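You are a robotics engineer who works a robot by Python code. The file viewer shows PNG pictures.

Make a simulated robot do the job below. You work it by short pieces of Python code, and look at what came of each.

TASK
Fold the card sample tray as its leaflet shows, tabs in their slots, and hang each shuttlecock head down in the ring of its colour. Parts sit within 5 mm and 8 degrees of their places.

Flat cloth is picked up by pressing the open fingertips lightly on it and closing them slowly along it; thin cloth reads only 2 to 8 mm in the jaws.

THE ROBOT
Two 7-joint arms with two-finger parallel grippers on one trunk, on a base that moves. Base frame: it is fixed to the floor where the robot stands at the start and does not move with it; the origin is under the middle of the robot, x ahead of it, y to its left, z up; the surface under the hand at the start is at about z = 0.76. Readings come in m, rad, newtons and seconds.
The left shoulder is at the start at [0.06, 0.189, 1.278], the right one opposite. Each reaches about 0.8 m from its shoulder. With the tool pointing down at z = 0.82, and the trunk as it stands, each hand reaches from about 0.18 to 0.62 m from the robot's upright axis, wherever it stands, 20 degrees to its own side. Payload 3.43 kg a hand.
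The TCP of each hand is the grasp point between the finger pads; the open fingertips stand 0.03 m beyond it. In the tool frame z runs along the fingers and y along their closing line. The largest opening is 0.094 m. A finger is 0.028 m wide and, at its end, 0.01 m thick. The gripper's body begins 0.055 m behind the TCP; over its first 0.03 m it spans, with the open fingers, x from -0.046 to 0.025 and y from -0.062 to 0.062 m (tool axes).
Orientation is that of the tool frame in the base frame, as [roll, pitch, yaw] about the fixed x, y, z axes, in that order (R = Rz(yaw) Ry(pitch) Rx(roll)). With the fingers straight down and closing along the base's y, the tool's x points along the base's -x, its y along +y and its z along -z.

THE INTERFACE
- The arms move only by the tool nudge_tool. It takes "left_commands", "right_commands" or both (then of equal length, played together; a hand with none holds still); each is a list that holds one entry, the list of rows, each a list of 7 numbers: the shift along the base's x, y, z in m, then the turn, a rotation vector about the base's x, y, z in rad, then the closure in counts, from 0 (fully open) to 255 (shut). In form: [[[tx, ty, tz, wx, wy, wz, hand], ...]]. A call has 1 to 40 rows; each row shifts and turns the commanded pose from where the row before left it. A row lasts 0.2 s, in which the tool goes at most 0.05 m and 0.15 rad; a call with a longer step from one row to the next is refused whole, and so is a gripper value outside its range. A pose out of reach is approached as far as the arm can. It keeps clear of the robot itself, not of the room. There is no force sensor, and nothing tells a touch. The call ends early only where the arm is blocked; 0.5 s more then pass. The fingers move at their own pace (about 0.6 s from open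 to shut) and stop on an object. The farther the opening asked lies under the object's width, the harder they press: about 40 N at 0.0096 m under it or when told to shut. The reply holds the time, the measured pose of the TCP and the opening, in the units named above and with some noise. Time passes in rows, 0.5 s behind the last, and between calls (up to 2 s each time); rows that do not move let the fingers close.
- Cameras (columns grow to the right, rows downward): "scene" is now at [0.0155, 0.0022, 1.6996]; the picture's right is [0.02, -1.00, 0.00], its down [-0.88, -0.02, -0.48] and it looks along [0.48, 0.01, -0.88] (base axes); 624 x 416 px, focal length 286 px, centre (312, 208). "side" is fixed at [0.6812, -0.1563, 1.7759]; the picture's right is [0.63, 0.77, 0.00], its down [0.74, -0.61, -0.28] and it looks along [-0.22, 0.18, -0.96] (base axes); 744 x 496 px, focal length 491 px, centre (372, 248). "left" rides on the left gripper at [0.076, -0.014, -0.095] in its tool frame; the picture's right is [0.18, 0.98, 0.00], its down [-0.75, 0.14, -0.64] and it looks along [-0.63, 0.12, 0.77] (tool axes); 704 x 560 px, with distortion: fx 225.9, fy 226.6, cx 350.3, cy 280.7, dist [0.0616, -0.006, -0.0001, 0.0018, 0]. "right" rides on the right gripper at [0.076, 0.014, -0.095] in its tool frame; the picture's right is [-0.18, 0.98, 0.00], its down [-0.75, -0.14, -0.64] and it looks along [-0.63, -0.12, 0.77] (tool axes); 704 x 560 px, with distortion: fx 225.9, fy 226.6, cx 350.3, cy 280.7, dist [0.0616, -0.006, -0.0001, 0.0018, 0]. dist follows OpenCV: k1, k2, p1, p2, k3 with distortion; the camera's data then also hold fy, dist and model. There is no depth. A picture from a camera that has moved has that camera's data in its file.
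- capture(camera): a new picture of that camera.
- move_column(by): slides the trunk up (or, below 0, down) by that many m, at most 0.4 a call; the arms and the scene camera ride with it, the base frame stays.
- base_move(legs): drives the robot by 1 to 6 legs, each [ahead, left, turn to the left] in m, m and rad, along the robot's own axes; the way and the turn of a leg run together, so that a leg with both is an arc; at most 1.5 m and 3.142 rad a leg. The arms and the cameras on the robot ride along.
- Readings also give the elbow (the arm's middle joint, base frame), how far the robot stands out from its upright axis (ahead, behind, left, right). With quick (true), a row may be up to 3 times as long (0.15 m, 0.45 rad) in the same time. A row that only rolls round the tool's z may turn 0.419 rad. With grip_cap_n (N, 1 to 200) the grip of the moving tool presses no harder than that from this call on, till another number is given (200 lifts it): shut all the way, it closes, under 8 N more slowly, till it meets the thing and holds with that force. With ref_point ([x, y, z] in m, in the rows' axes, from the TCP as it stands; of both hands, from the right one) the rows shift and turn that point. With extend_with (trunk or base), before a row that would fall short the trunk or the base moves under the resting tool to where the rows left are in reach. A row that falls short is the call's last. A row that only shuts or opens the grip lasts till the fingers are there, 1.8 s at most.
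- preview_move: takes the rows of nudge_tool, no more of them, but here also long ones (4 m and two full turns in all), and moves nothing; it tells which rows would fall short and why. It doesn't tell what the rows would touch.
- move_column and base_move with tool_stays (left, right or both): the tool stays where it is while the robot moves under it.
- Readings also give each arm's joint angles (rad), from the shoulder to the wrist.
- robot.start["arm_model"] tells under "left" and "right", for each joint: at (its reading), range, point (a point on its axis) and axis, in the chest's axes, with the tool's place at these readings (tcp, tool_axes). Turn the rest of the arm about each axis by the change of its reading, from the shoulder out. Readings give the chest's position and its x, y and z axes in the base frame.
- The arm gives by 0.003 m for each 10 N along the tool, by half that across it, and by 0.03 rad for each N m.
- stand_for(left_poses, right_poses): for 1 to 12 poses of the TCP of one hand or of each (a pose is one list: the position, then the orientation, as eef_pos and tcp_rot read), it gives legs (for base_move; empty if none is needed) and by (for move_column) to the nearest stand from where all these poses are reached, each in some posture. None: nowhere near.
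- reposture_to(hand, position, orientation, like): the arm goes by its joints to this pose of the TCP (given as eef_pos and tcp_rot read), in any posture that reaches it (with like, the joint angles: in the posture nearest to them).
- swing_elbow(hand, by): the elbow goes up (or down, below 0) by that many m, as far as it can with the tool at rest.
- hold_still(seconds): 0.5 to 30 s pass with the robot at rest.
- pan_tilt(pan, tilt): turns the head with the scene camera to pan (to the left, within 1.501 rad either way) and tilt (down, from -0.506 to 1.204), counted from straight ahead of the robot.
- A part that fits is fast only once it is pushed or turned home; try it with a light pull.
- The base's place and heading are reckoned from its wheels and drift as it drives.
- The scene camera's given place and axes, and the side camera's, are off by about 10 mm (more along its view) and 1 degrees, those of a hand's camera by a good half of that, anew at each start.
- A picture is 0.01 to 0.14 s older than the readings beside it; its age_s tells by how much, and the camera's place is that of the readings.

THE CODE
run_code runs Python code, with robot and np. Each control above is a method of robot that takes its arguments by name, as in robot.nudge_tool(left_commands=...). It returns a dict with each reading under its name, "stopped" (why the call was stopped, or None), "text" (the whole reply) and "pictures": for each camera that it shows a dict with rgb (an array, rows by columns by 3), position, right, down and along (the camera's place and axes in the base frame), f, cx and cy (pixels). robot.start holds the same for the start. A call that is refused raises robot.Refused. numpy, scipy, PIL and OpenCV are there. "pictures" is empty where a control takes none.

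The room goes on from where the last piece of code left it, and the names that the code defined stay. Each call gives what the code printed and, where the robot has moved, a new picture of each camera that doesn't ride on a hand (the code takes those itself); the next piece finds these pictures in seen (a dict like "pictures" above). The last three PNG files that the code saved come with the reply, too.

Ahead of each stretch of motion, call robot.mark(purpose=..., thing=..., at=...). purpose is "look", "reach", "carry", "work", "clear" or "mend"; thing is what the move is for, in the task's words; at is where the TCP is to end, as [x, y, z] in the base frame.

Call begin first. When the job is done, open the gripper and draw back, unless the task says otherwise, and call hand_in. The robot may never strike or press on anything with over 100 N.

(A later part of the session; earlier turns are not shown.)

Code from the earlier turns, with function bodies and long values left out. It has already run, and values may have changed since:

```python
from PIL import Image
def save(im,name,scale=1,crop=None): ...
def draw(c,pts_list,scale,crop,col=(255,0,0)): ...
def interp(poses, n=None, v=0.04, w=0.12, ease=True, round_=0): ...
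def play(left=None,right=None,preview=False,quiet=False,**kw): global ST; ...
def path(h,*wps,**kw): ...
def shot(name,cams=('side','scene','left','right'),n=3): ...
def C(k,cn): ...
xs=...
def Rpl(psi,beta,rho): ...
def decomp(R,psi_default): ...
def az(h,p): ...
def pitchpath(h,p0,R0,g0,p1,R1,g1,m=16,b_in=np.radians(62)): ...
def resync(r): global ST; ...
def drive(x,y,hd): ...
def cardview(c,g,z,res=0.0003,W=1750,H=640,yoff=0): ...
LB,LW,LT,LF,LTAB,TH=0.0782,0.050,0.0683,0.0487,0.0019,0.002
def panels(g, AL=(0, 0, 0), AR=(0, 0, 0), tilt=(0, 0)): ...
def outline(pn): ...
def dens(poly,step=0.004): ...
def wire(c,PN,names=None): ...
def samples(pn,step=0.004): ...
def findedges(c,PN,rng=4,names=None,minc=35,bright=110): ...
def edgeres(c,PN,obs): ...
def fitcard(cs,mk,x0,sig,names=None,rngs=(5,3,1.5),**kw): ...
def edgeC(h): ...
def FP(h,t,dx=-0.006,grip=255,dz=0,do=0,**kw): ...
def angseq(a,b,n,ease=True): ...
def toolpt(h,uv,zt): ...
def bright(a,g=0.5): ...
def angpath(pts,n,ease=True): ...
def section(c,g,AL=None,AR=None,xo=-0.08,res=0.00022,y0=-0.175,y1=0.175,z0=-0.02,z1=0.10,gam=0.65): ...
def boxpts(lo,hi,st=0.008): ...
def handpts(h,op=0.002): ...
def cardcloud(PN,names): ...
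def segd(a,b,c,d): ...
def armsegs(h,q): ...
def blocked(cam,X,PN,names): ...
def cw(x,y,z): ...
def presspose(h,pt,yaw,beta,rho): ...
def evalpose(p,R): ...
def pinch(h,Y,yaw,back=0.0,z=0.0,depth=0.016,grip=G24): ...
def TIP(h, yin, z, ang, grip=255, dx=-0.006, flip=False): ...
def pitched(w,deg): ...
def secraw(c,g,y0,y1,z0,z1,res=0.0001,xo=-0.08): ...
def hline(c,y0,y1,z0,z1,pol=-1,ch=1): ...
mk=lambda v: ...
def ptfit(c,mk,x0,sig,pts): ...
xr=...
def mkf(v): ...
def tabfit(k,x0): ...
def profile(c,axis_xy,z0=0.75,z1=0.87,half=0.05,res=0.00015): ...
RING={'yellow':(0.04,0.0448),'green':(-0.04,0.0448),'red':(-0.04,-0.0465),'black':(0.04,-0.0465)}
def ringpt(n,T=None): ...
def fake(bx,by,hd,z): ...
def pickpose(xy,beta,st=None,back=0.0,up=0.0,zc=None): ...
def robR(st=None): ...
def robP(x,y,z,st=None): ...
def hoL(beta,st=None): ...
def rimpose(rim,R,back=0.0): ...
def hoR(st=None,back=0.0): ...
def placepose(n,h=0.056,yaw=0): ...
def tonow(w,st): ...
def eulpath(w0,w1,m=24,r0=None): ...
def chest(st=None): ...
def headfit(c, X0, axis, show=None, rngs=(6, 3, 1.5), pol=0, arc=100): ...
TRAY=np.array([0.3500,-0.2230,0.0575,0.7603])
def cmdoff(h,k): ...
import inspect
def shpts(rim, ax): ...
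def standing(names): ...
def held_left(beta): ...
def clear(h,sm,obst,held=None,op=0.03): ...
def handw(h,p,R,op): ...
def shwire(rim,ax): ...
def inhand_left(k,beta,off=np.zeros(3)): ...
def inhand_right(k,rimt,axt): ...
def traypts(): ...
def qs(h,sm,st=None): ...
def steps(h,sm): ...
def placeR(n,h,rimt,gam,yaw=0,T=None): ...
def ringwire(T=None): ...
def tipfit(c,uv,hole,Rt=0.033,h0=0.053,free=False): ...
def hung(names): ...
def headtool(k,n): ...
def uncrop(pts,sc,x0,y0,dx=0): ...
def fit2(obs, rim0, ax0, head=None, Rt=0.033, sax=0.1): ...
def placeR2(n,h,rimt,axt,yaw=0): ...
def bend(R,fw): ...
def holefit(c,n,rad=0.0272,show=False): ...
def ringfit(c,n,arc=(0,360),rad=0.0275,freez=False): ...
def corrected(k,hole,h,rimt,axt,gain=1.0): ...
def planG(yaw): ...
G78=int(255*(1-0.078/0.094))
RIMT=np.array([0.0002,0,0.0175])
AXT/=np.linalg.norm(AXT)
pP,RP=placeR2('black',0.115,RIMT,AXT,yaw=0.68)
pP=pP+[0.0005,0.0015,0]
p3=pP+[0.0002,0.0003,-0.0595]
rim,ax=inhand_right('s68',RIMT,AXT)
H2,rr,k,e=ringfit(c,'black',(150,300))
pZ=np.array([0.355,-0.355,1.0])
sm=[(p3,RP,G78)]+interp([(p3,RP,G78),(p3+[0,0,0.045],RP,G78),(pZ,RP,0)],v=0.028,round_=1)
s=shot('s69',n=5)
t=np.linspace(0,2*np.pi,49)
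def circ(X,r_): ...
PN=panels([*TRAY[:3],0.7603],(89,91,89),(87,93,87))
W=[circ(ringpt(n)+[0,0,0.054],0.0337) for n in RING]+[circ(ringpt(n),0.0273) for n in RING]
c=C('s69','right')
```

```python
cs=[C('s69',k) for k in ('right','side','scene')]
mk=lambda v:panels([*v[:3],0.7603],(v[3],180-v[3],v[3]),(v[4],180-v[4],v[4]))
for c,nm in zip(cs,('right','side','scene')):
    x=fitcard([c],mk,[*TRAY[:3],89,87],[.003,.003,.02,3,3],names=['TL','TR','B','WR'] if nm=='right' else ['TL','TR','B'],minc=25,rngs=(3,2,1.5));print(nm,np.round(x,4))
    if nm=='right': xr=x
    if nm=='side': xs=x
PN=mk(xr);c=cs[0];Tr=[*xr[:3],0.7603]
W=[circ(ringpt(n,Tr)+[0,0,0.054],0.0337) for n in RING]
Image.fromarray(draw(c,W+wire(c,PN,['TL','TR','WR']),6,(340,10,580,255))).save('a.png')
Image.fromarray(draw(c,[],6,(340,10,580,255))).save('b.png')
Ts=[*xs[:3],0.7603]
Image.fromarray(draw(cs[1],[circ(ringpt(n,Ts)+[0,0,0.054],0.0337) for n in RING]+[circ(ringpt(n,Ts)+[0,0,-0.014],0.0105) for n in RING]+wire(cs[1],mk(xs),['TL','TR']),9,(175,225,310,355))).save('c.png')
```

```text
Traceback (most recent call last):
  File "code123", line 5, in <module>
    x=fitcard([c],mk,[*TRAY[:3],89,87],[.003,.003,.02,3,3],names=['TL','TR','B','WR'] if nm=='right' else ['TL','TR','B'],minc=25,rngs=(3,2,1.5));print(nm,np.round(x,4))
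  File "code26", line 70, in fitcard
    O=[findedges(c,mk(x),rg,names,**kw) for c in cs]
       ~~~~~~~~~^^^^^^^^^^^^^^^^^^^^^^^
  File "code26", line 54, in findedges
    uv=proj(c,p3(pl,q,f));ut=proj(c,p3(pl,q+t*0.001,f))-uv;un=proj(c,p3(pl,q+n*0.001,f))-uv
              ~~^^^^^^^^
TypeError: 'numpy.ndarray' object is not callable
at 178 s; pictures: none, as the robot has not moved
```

```python
import linecache,re
src=''.join(linecache.getlines('code26'));m=re.search(r'^def p3\(.*?(?=^\S)',src[:],re.S|re.M) 
i=src.index('def p3(');blk=src[i:].split('\n');body=[blk[0]]
for l in blk[1:]:
    if l.startswith(' '): body.append(l)
    else: break
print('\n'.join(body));exec('\n'.join(body))
for c,nm in zip(cs,('right','side','scene')):
    x=fitcard([c],mk,[*TRAY[:3],89,87],[.003,.003,.02,3,3],names=['TL','TR','B','WR'] if nm=='right' else ['TL','TR','B'],minc=25,rngs=(3,2,1.5));print(nm,np.round(x,4))
    if nm=='right': xr=x
    if nm=='side': xs=x
PN=mk(xr);c=cs[0];Tr=[*xr[:3],0.7603]
W=[circ(ringpt(n,Tr)+[0,0,0.054],0.0337) for n in RING]
Image.fromarray(draw(c,W+wire(c,PN,['TL','TR','WR']),6,(340,10,580,255))).save('a.png')
Image.fromarray(draw(c,[],6,(340,10,580,255))).save('b.png')
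Ts=[*xs[:3],0.7603]
Image.fromarray(draw(cs[1],[circ(ringpt(n,Ts)+[0,0,0.054],0.0337) for n in RING]+[circ(ringpt(n,Ts)+[0,0,-0.014],0.0105) for n in RING]+wire(cs[1],mk(xs),['TL','TR']),9,(175,225,310,355))).save('c.png')
```

```text
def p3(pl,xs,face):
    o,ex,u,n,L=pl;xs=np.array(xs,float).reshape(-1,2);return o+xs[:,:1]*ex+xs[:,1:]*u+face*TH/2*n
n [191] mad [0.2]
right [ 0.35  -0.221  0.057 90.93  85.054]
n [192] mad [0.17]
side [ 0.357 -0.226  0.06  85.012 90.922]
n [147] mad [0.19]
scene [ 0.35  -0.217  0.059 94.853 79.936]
at 178 s; pictures: a.png, b.png, c.png
```

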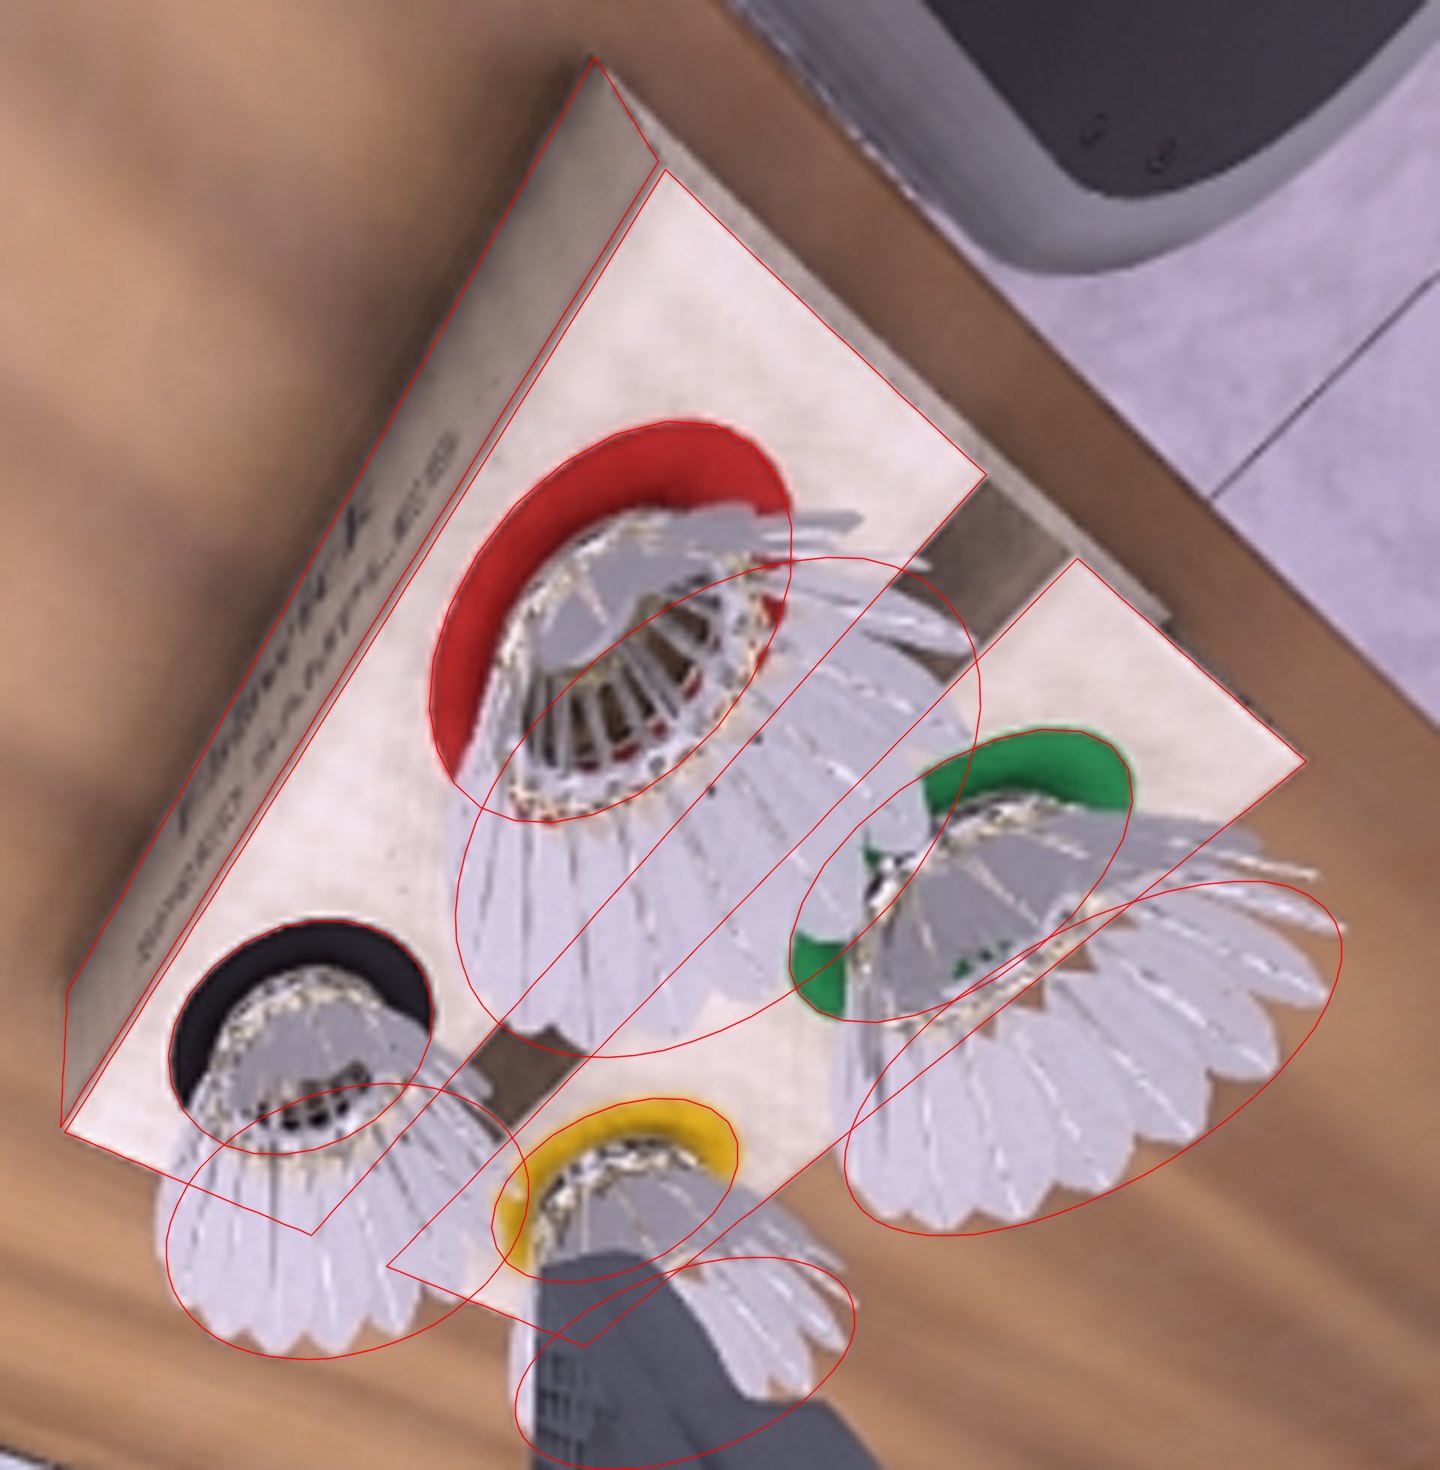

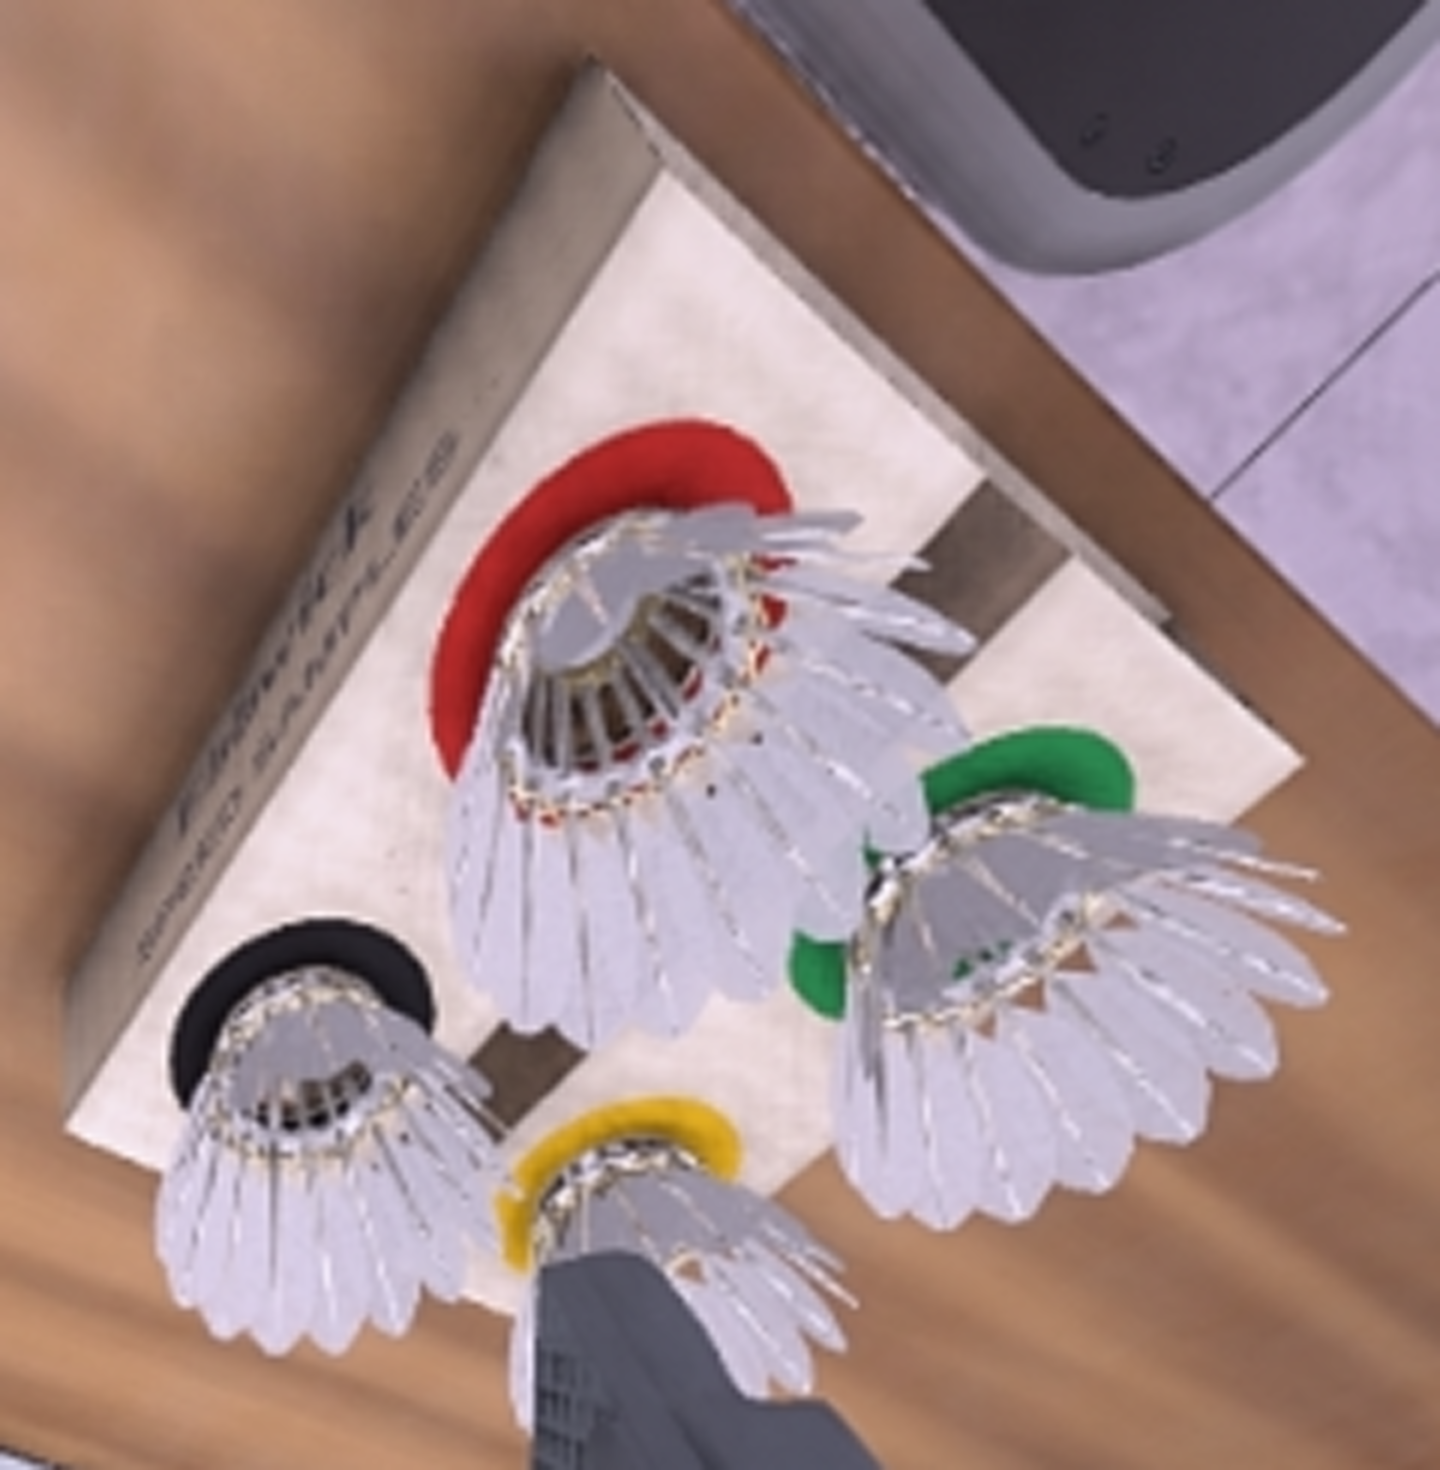

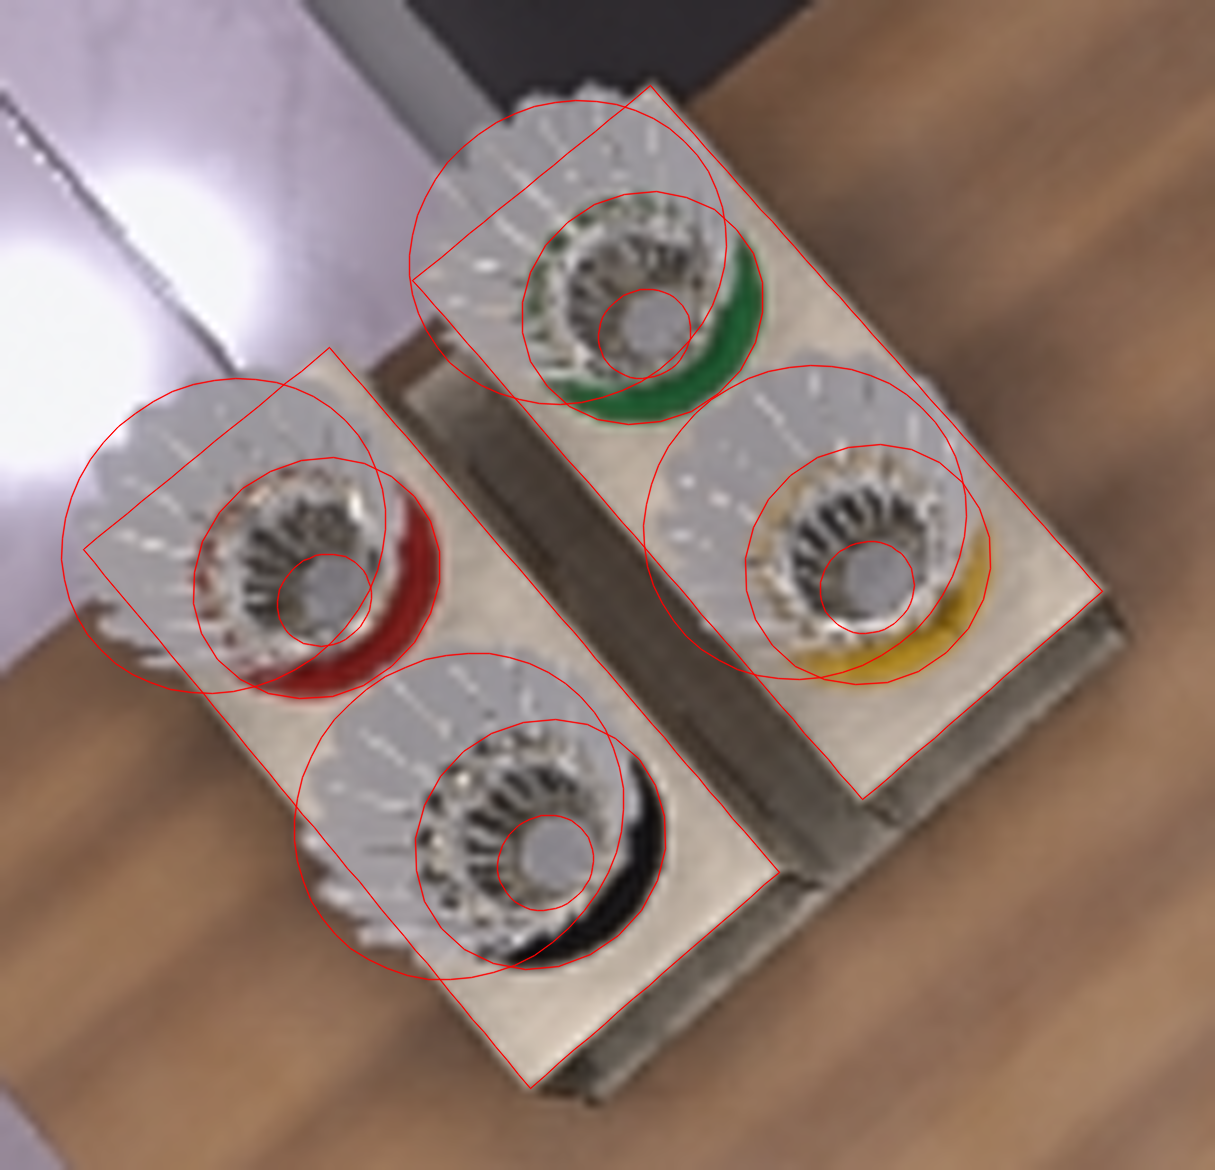

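```python
print(LB,LW,LT,LF,TH)
mk6=lambda v:panels([*v[:4]],(v[4],180-v[4]+v[6],v[8]),(v[5],180-v[5]+v[7],v[9]))
FX={}
for k in ['s52','s53','s54','s60','s61','s67','s69']:
    c=C(k,'right')
    x=fitcard([c],mk6,[*TRAY[:3],0.7603,89,87,0,0,89,87],[.003,.003,.02,.002,3,3,1,1,3,3],minc=18,rngs=(3,2,1.5));FX[k]=x;print(k,np.round(x[:4],4),np.round(x[4:],1))
c=C('s52','right');Image.fromarray(draw(c,wire(c,mk6(FX['s52'])),8,(290,65,520,190))).save('a.png')
c=C('s60','right');Image.fromarray(draw(c,wire(c,mk6(FX['s60'])),6,(170,20,420,250))).save('b.png')
```

```text
0.0782 0.05 0.0683 0.0487 0.002
n [197] mad [0.26]
s52 [ 0.349 -0.222  0.043  0.759] [90.5 85.6  0.7  0.5 85.3 88.5]
n [185] mad [0.21]
s53 [ 0.349 -0.217  0.043  0.761] [96.  80.4  1.   0.4 88.1 88.4]
n [176] mad [0.23]
s54 [ 0.35  -0.223  0.048  0.761] [90.3 86.1  1.4  0.8 89.  85. ]
n [224] mad [0.25]
s60 [ 0.35  -0.222  0.047  0.76 ] [88.4 88.2  1.2  0.7 95.6 91.3]
n [185] mad [0.27]
s61 [ 0.351 -0.222  0.046  0.761] [88.1 87.8  1.3  0.6 89.  87.4]
n [129] mad [0.35]
s67 [ 0.351 -0.224  0.047  0.761] [87.5 88.8  1.1  0.1 86.9 87.7]
n [260] mad [0.26]
s69 [ 0.35  -0.221  0.056  0.76 ] [90.2 85.2  0.5 -1.4 82.9 89.6]
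at 178 s; pictures: a.png, b.png
```

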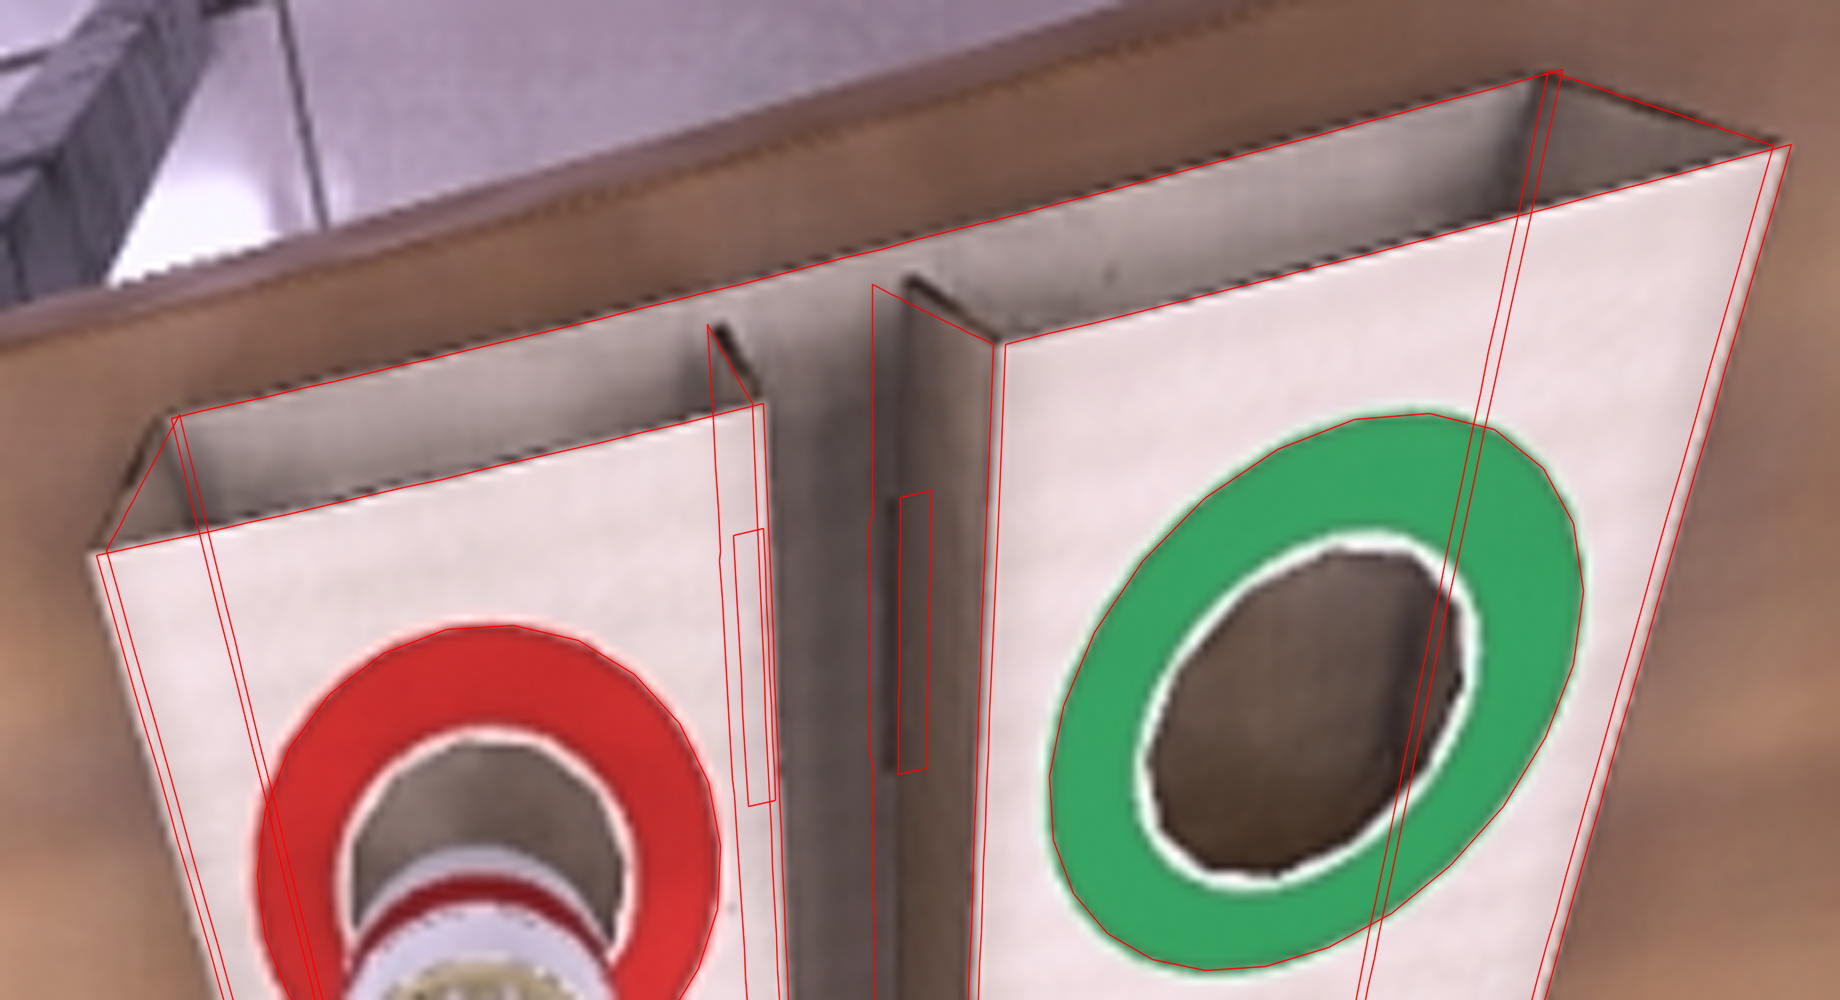

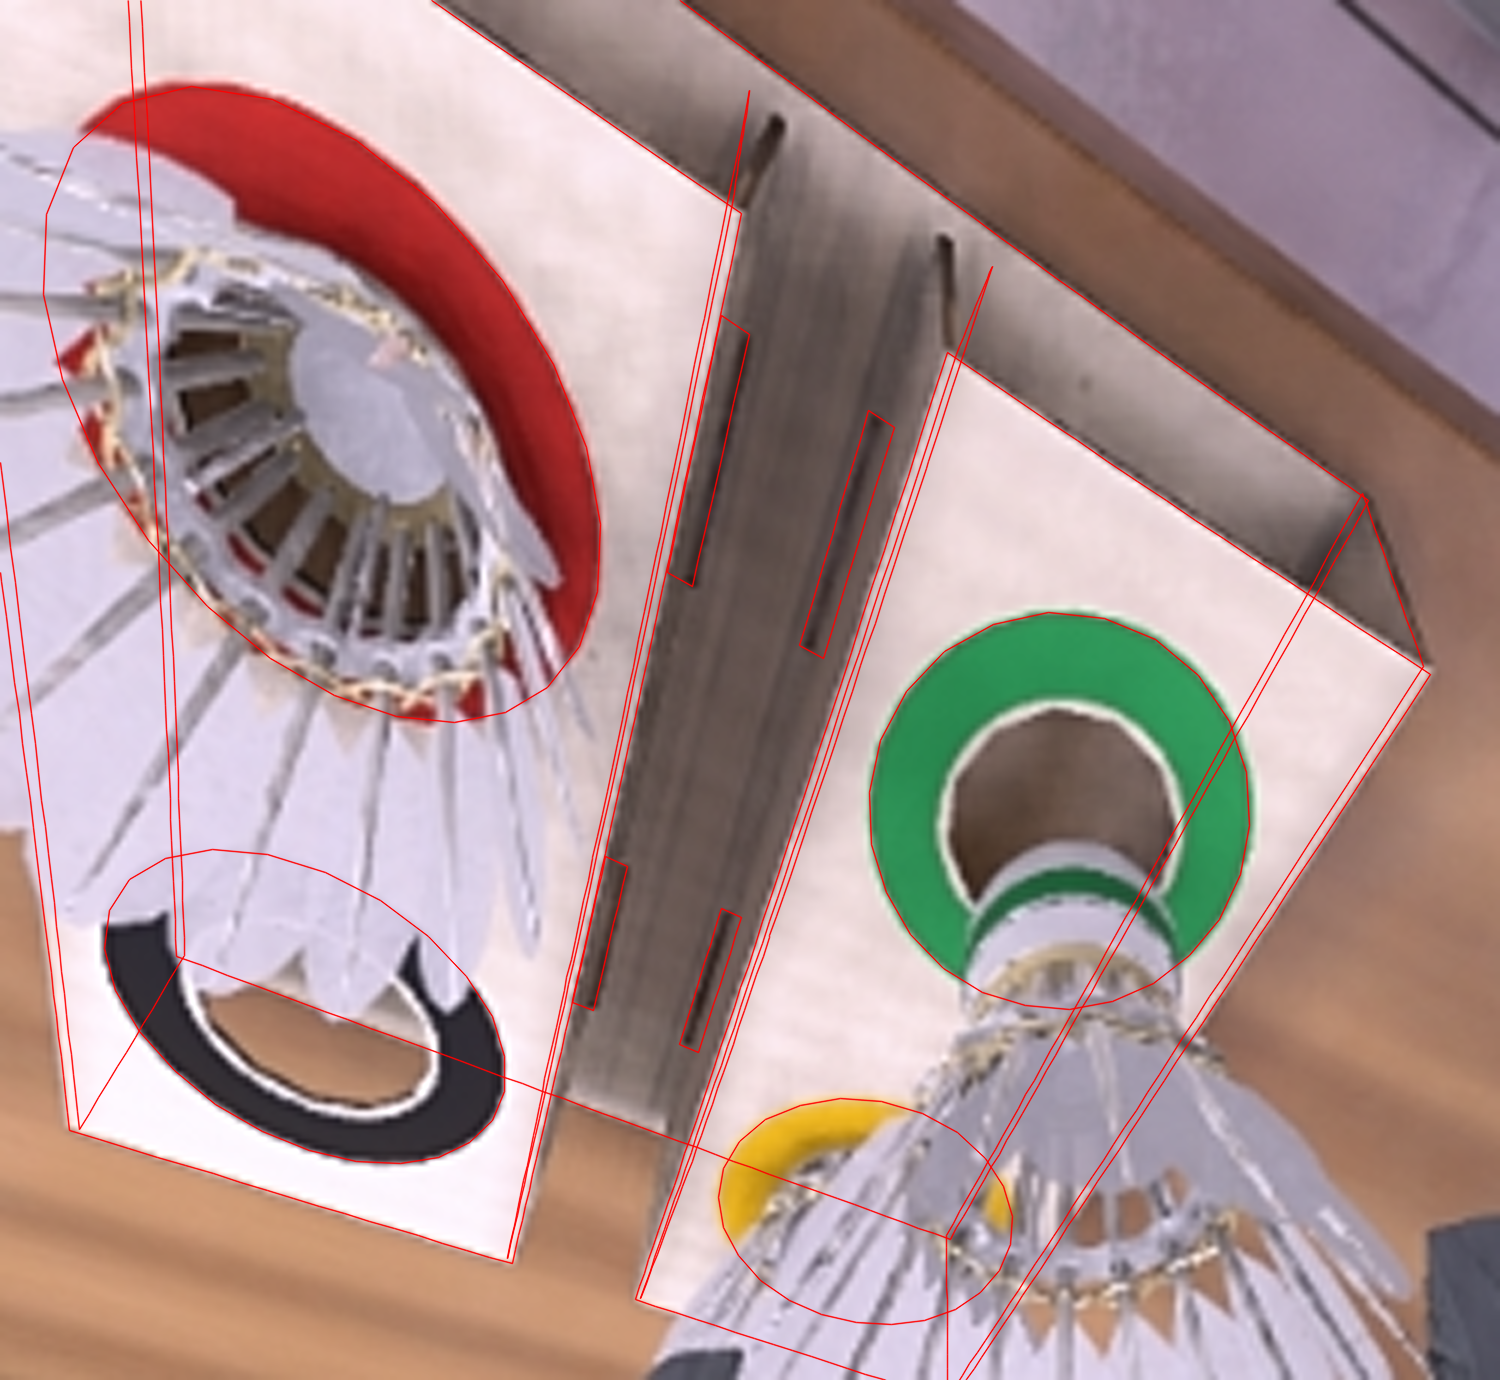

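```python
c=C('s69','right')
out=[]
for aL,aR in ((88.3,87.7),(90.9,85.1)):
    mkk=lambda v:panels([*v[:4]],(aL,180.8-aL,aL),(aR,180.5-aR,aR))
    x=fitcard([c],mkk,[0.35,-0.222,0.056,0.7603],[.003,.003,.02,.002],names=['TL','TR'],minc=25,rngs=(3,2,1.5));print(x)
    out.append(draw(c,wire(c,mkk(x),['B','WR','FL','FR']),8,(415,10,565,145)))
raw=draw(c,[],8,(415,10,565,145))
Image.fromarray(out[0]).save('a.png');Image.fromarray(bright(raw,0.8).astype(np.uint8)).save('b.png')
# side camera, before the shuttlecocks and now
a=[draw(C(k,'side'),[],10,(215,280,310,352)) for k in ('s41','s69')]
Image.fromarray(np.hstack(a)).save('c.png')
```

```text
n [122] mad [0.22]
[ 0.351 -0.223  0.057  0.761]
n [121] mad [0.22]
[ 0.35  -0.221  0.057  0.761]
at 178 s; pictures: a.png, b.png, c.png
```

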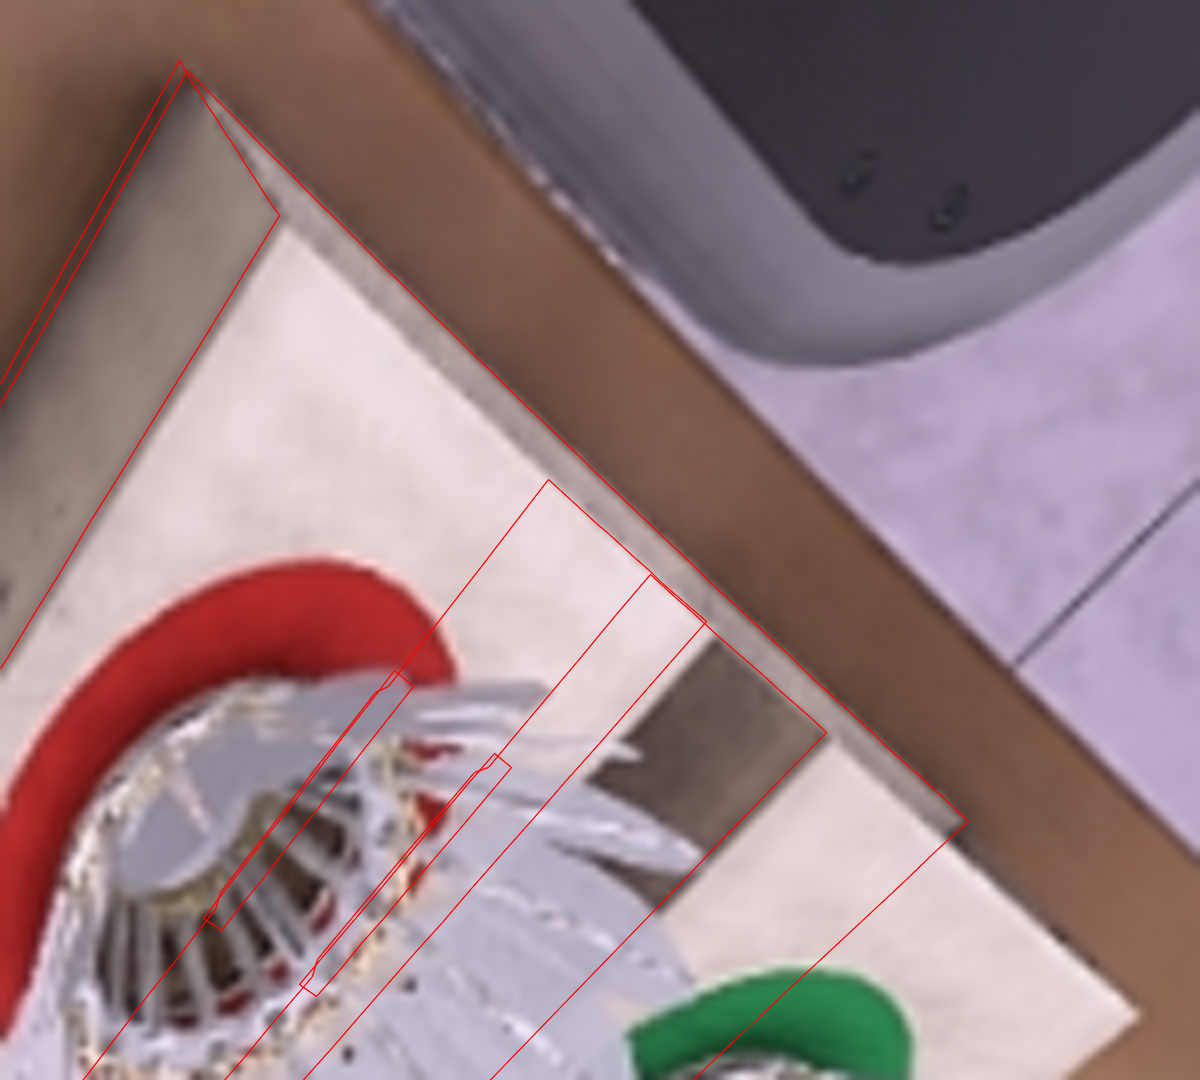

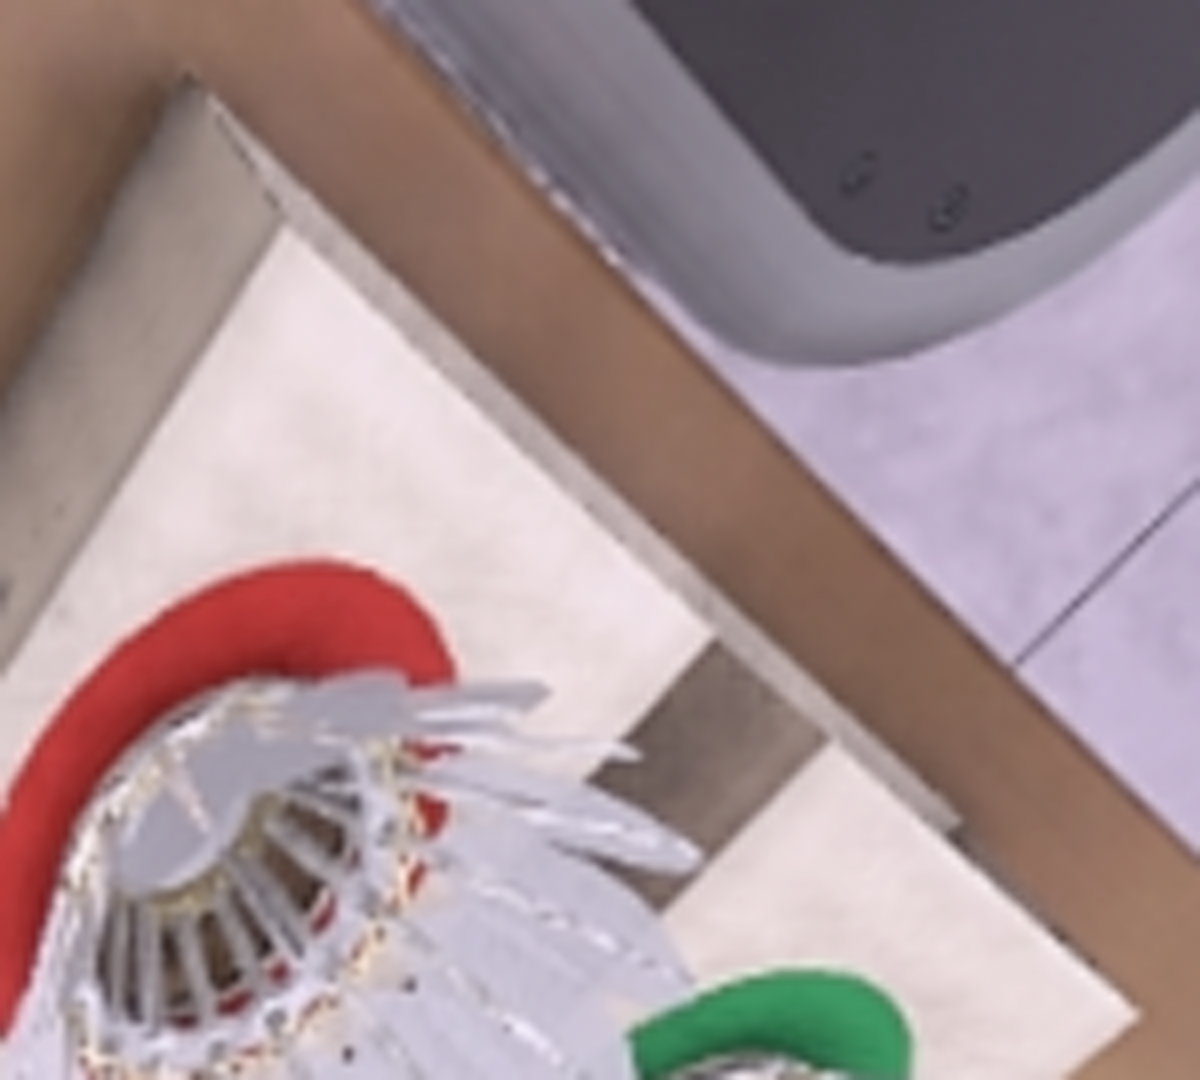

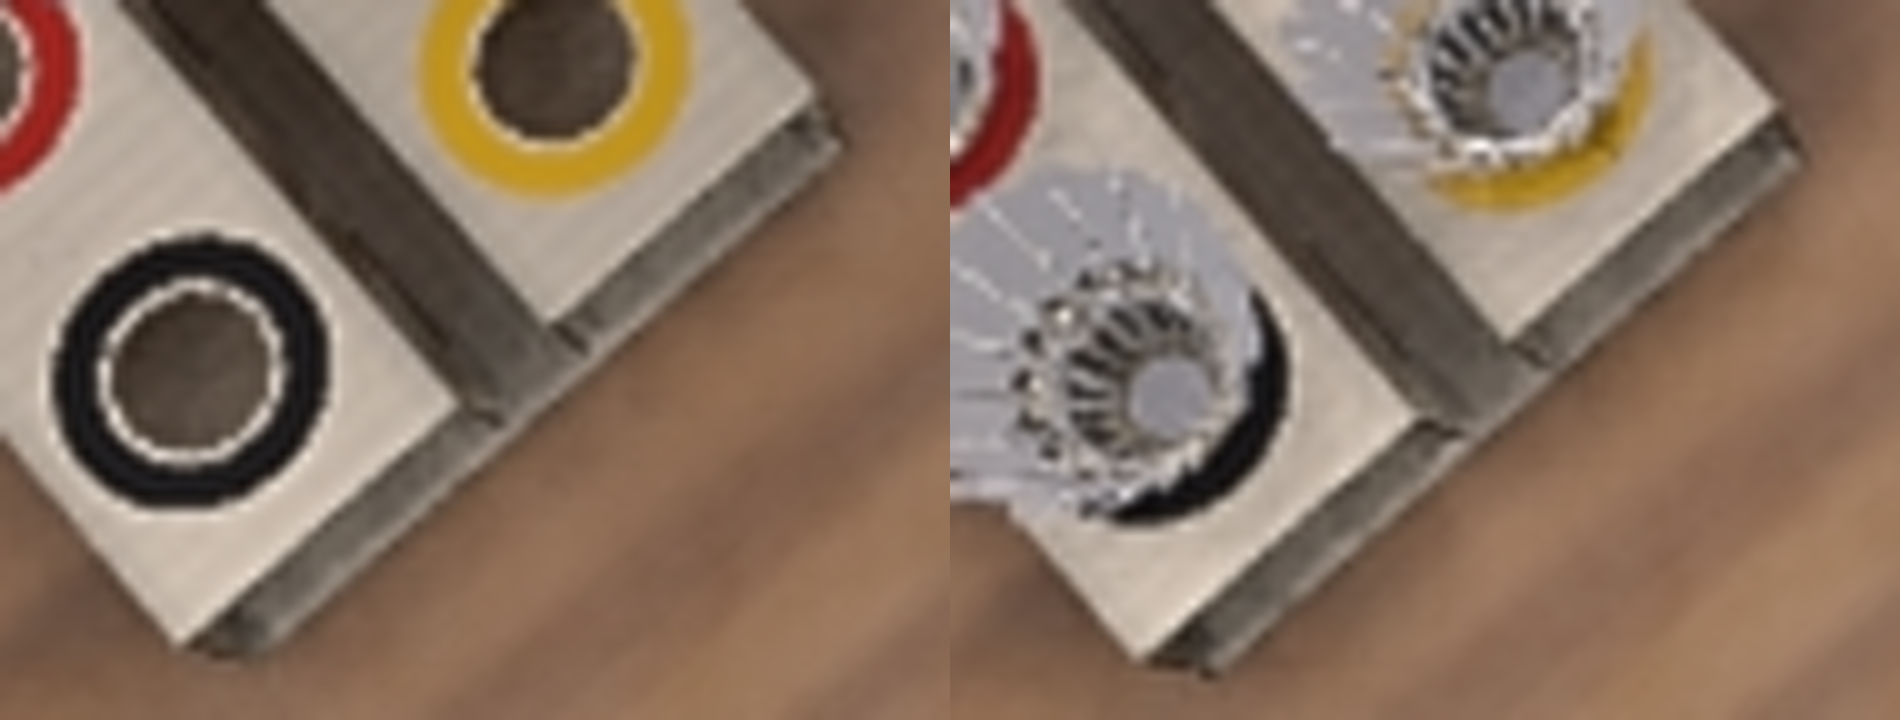

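Request:
hand_in()

```text
Handed in.
```

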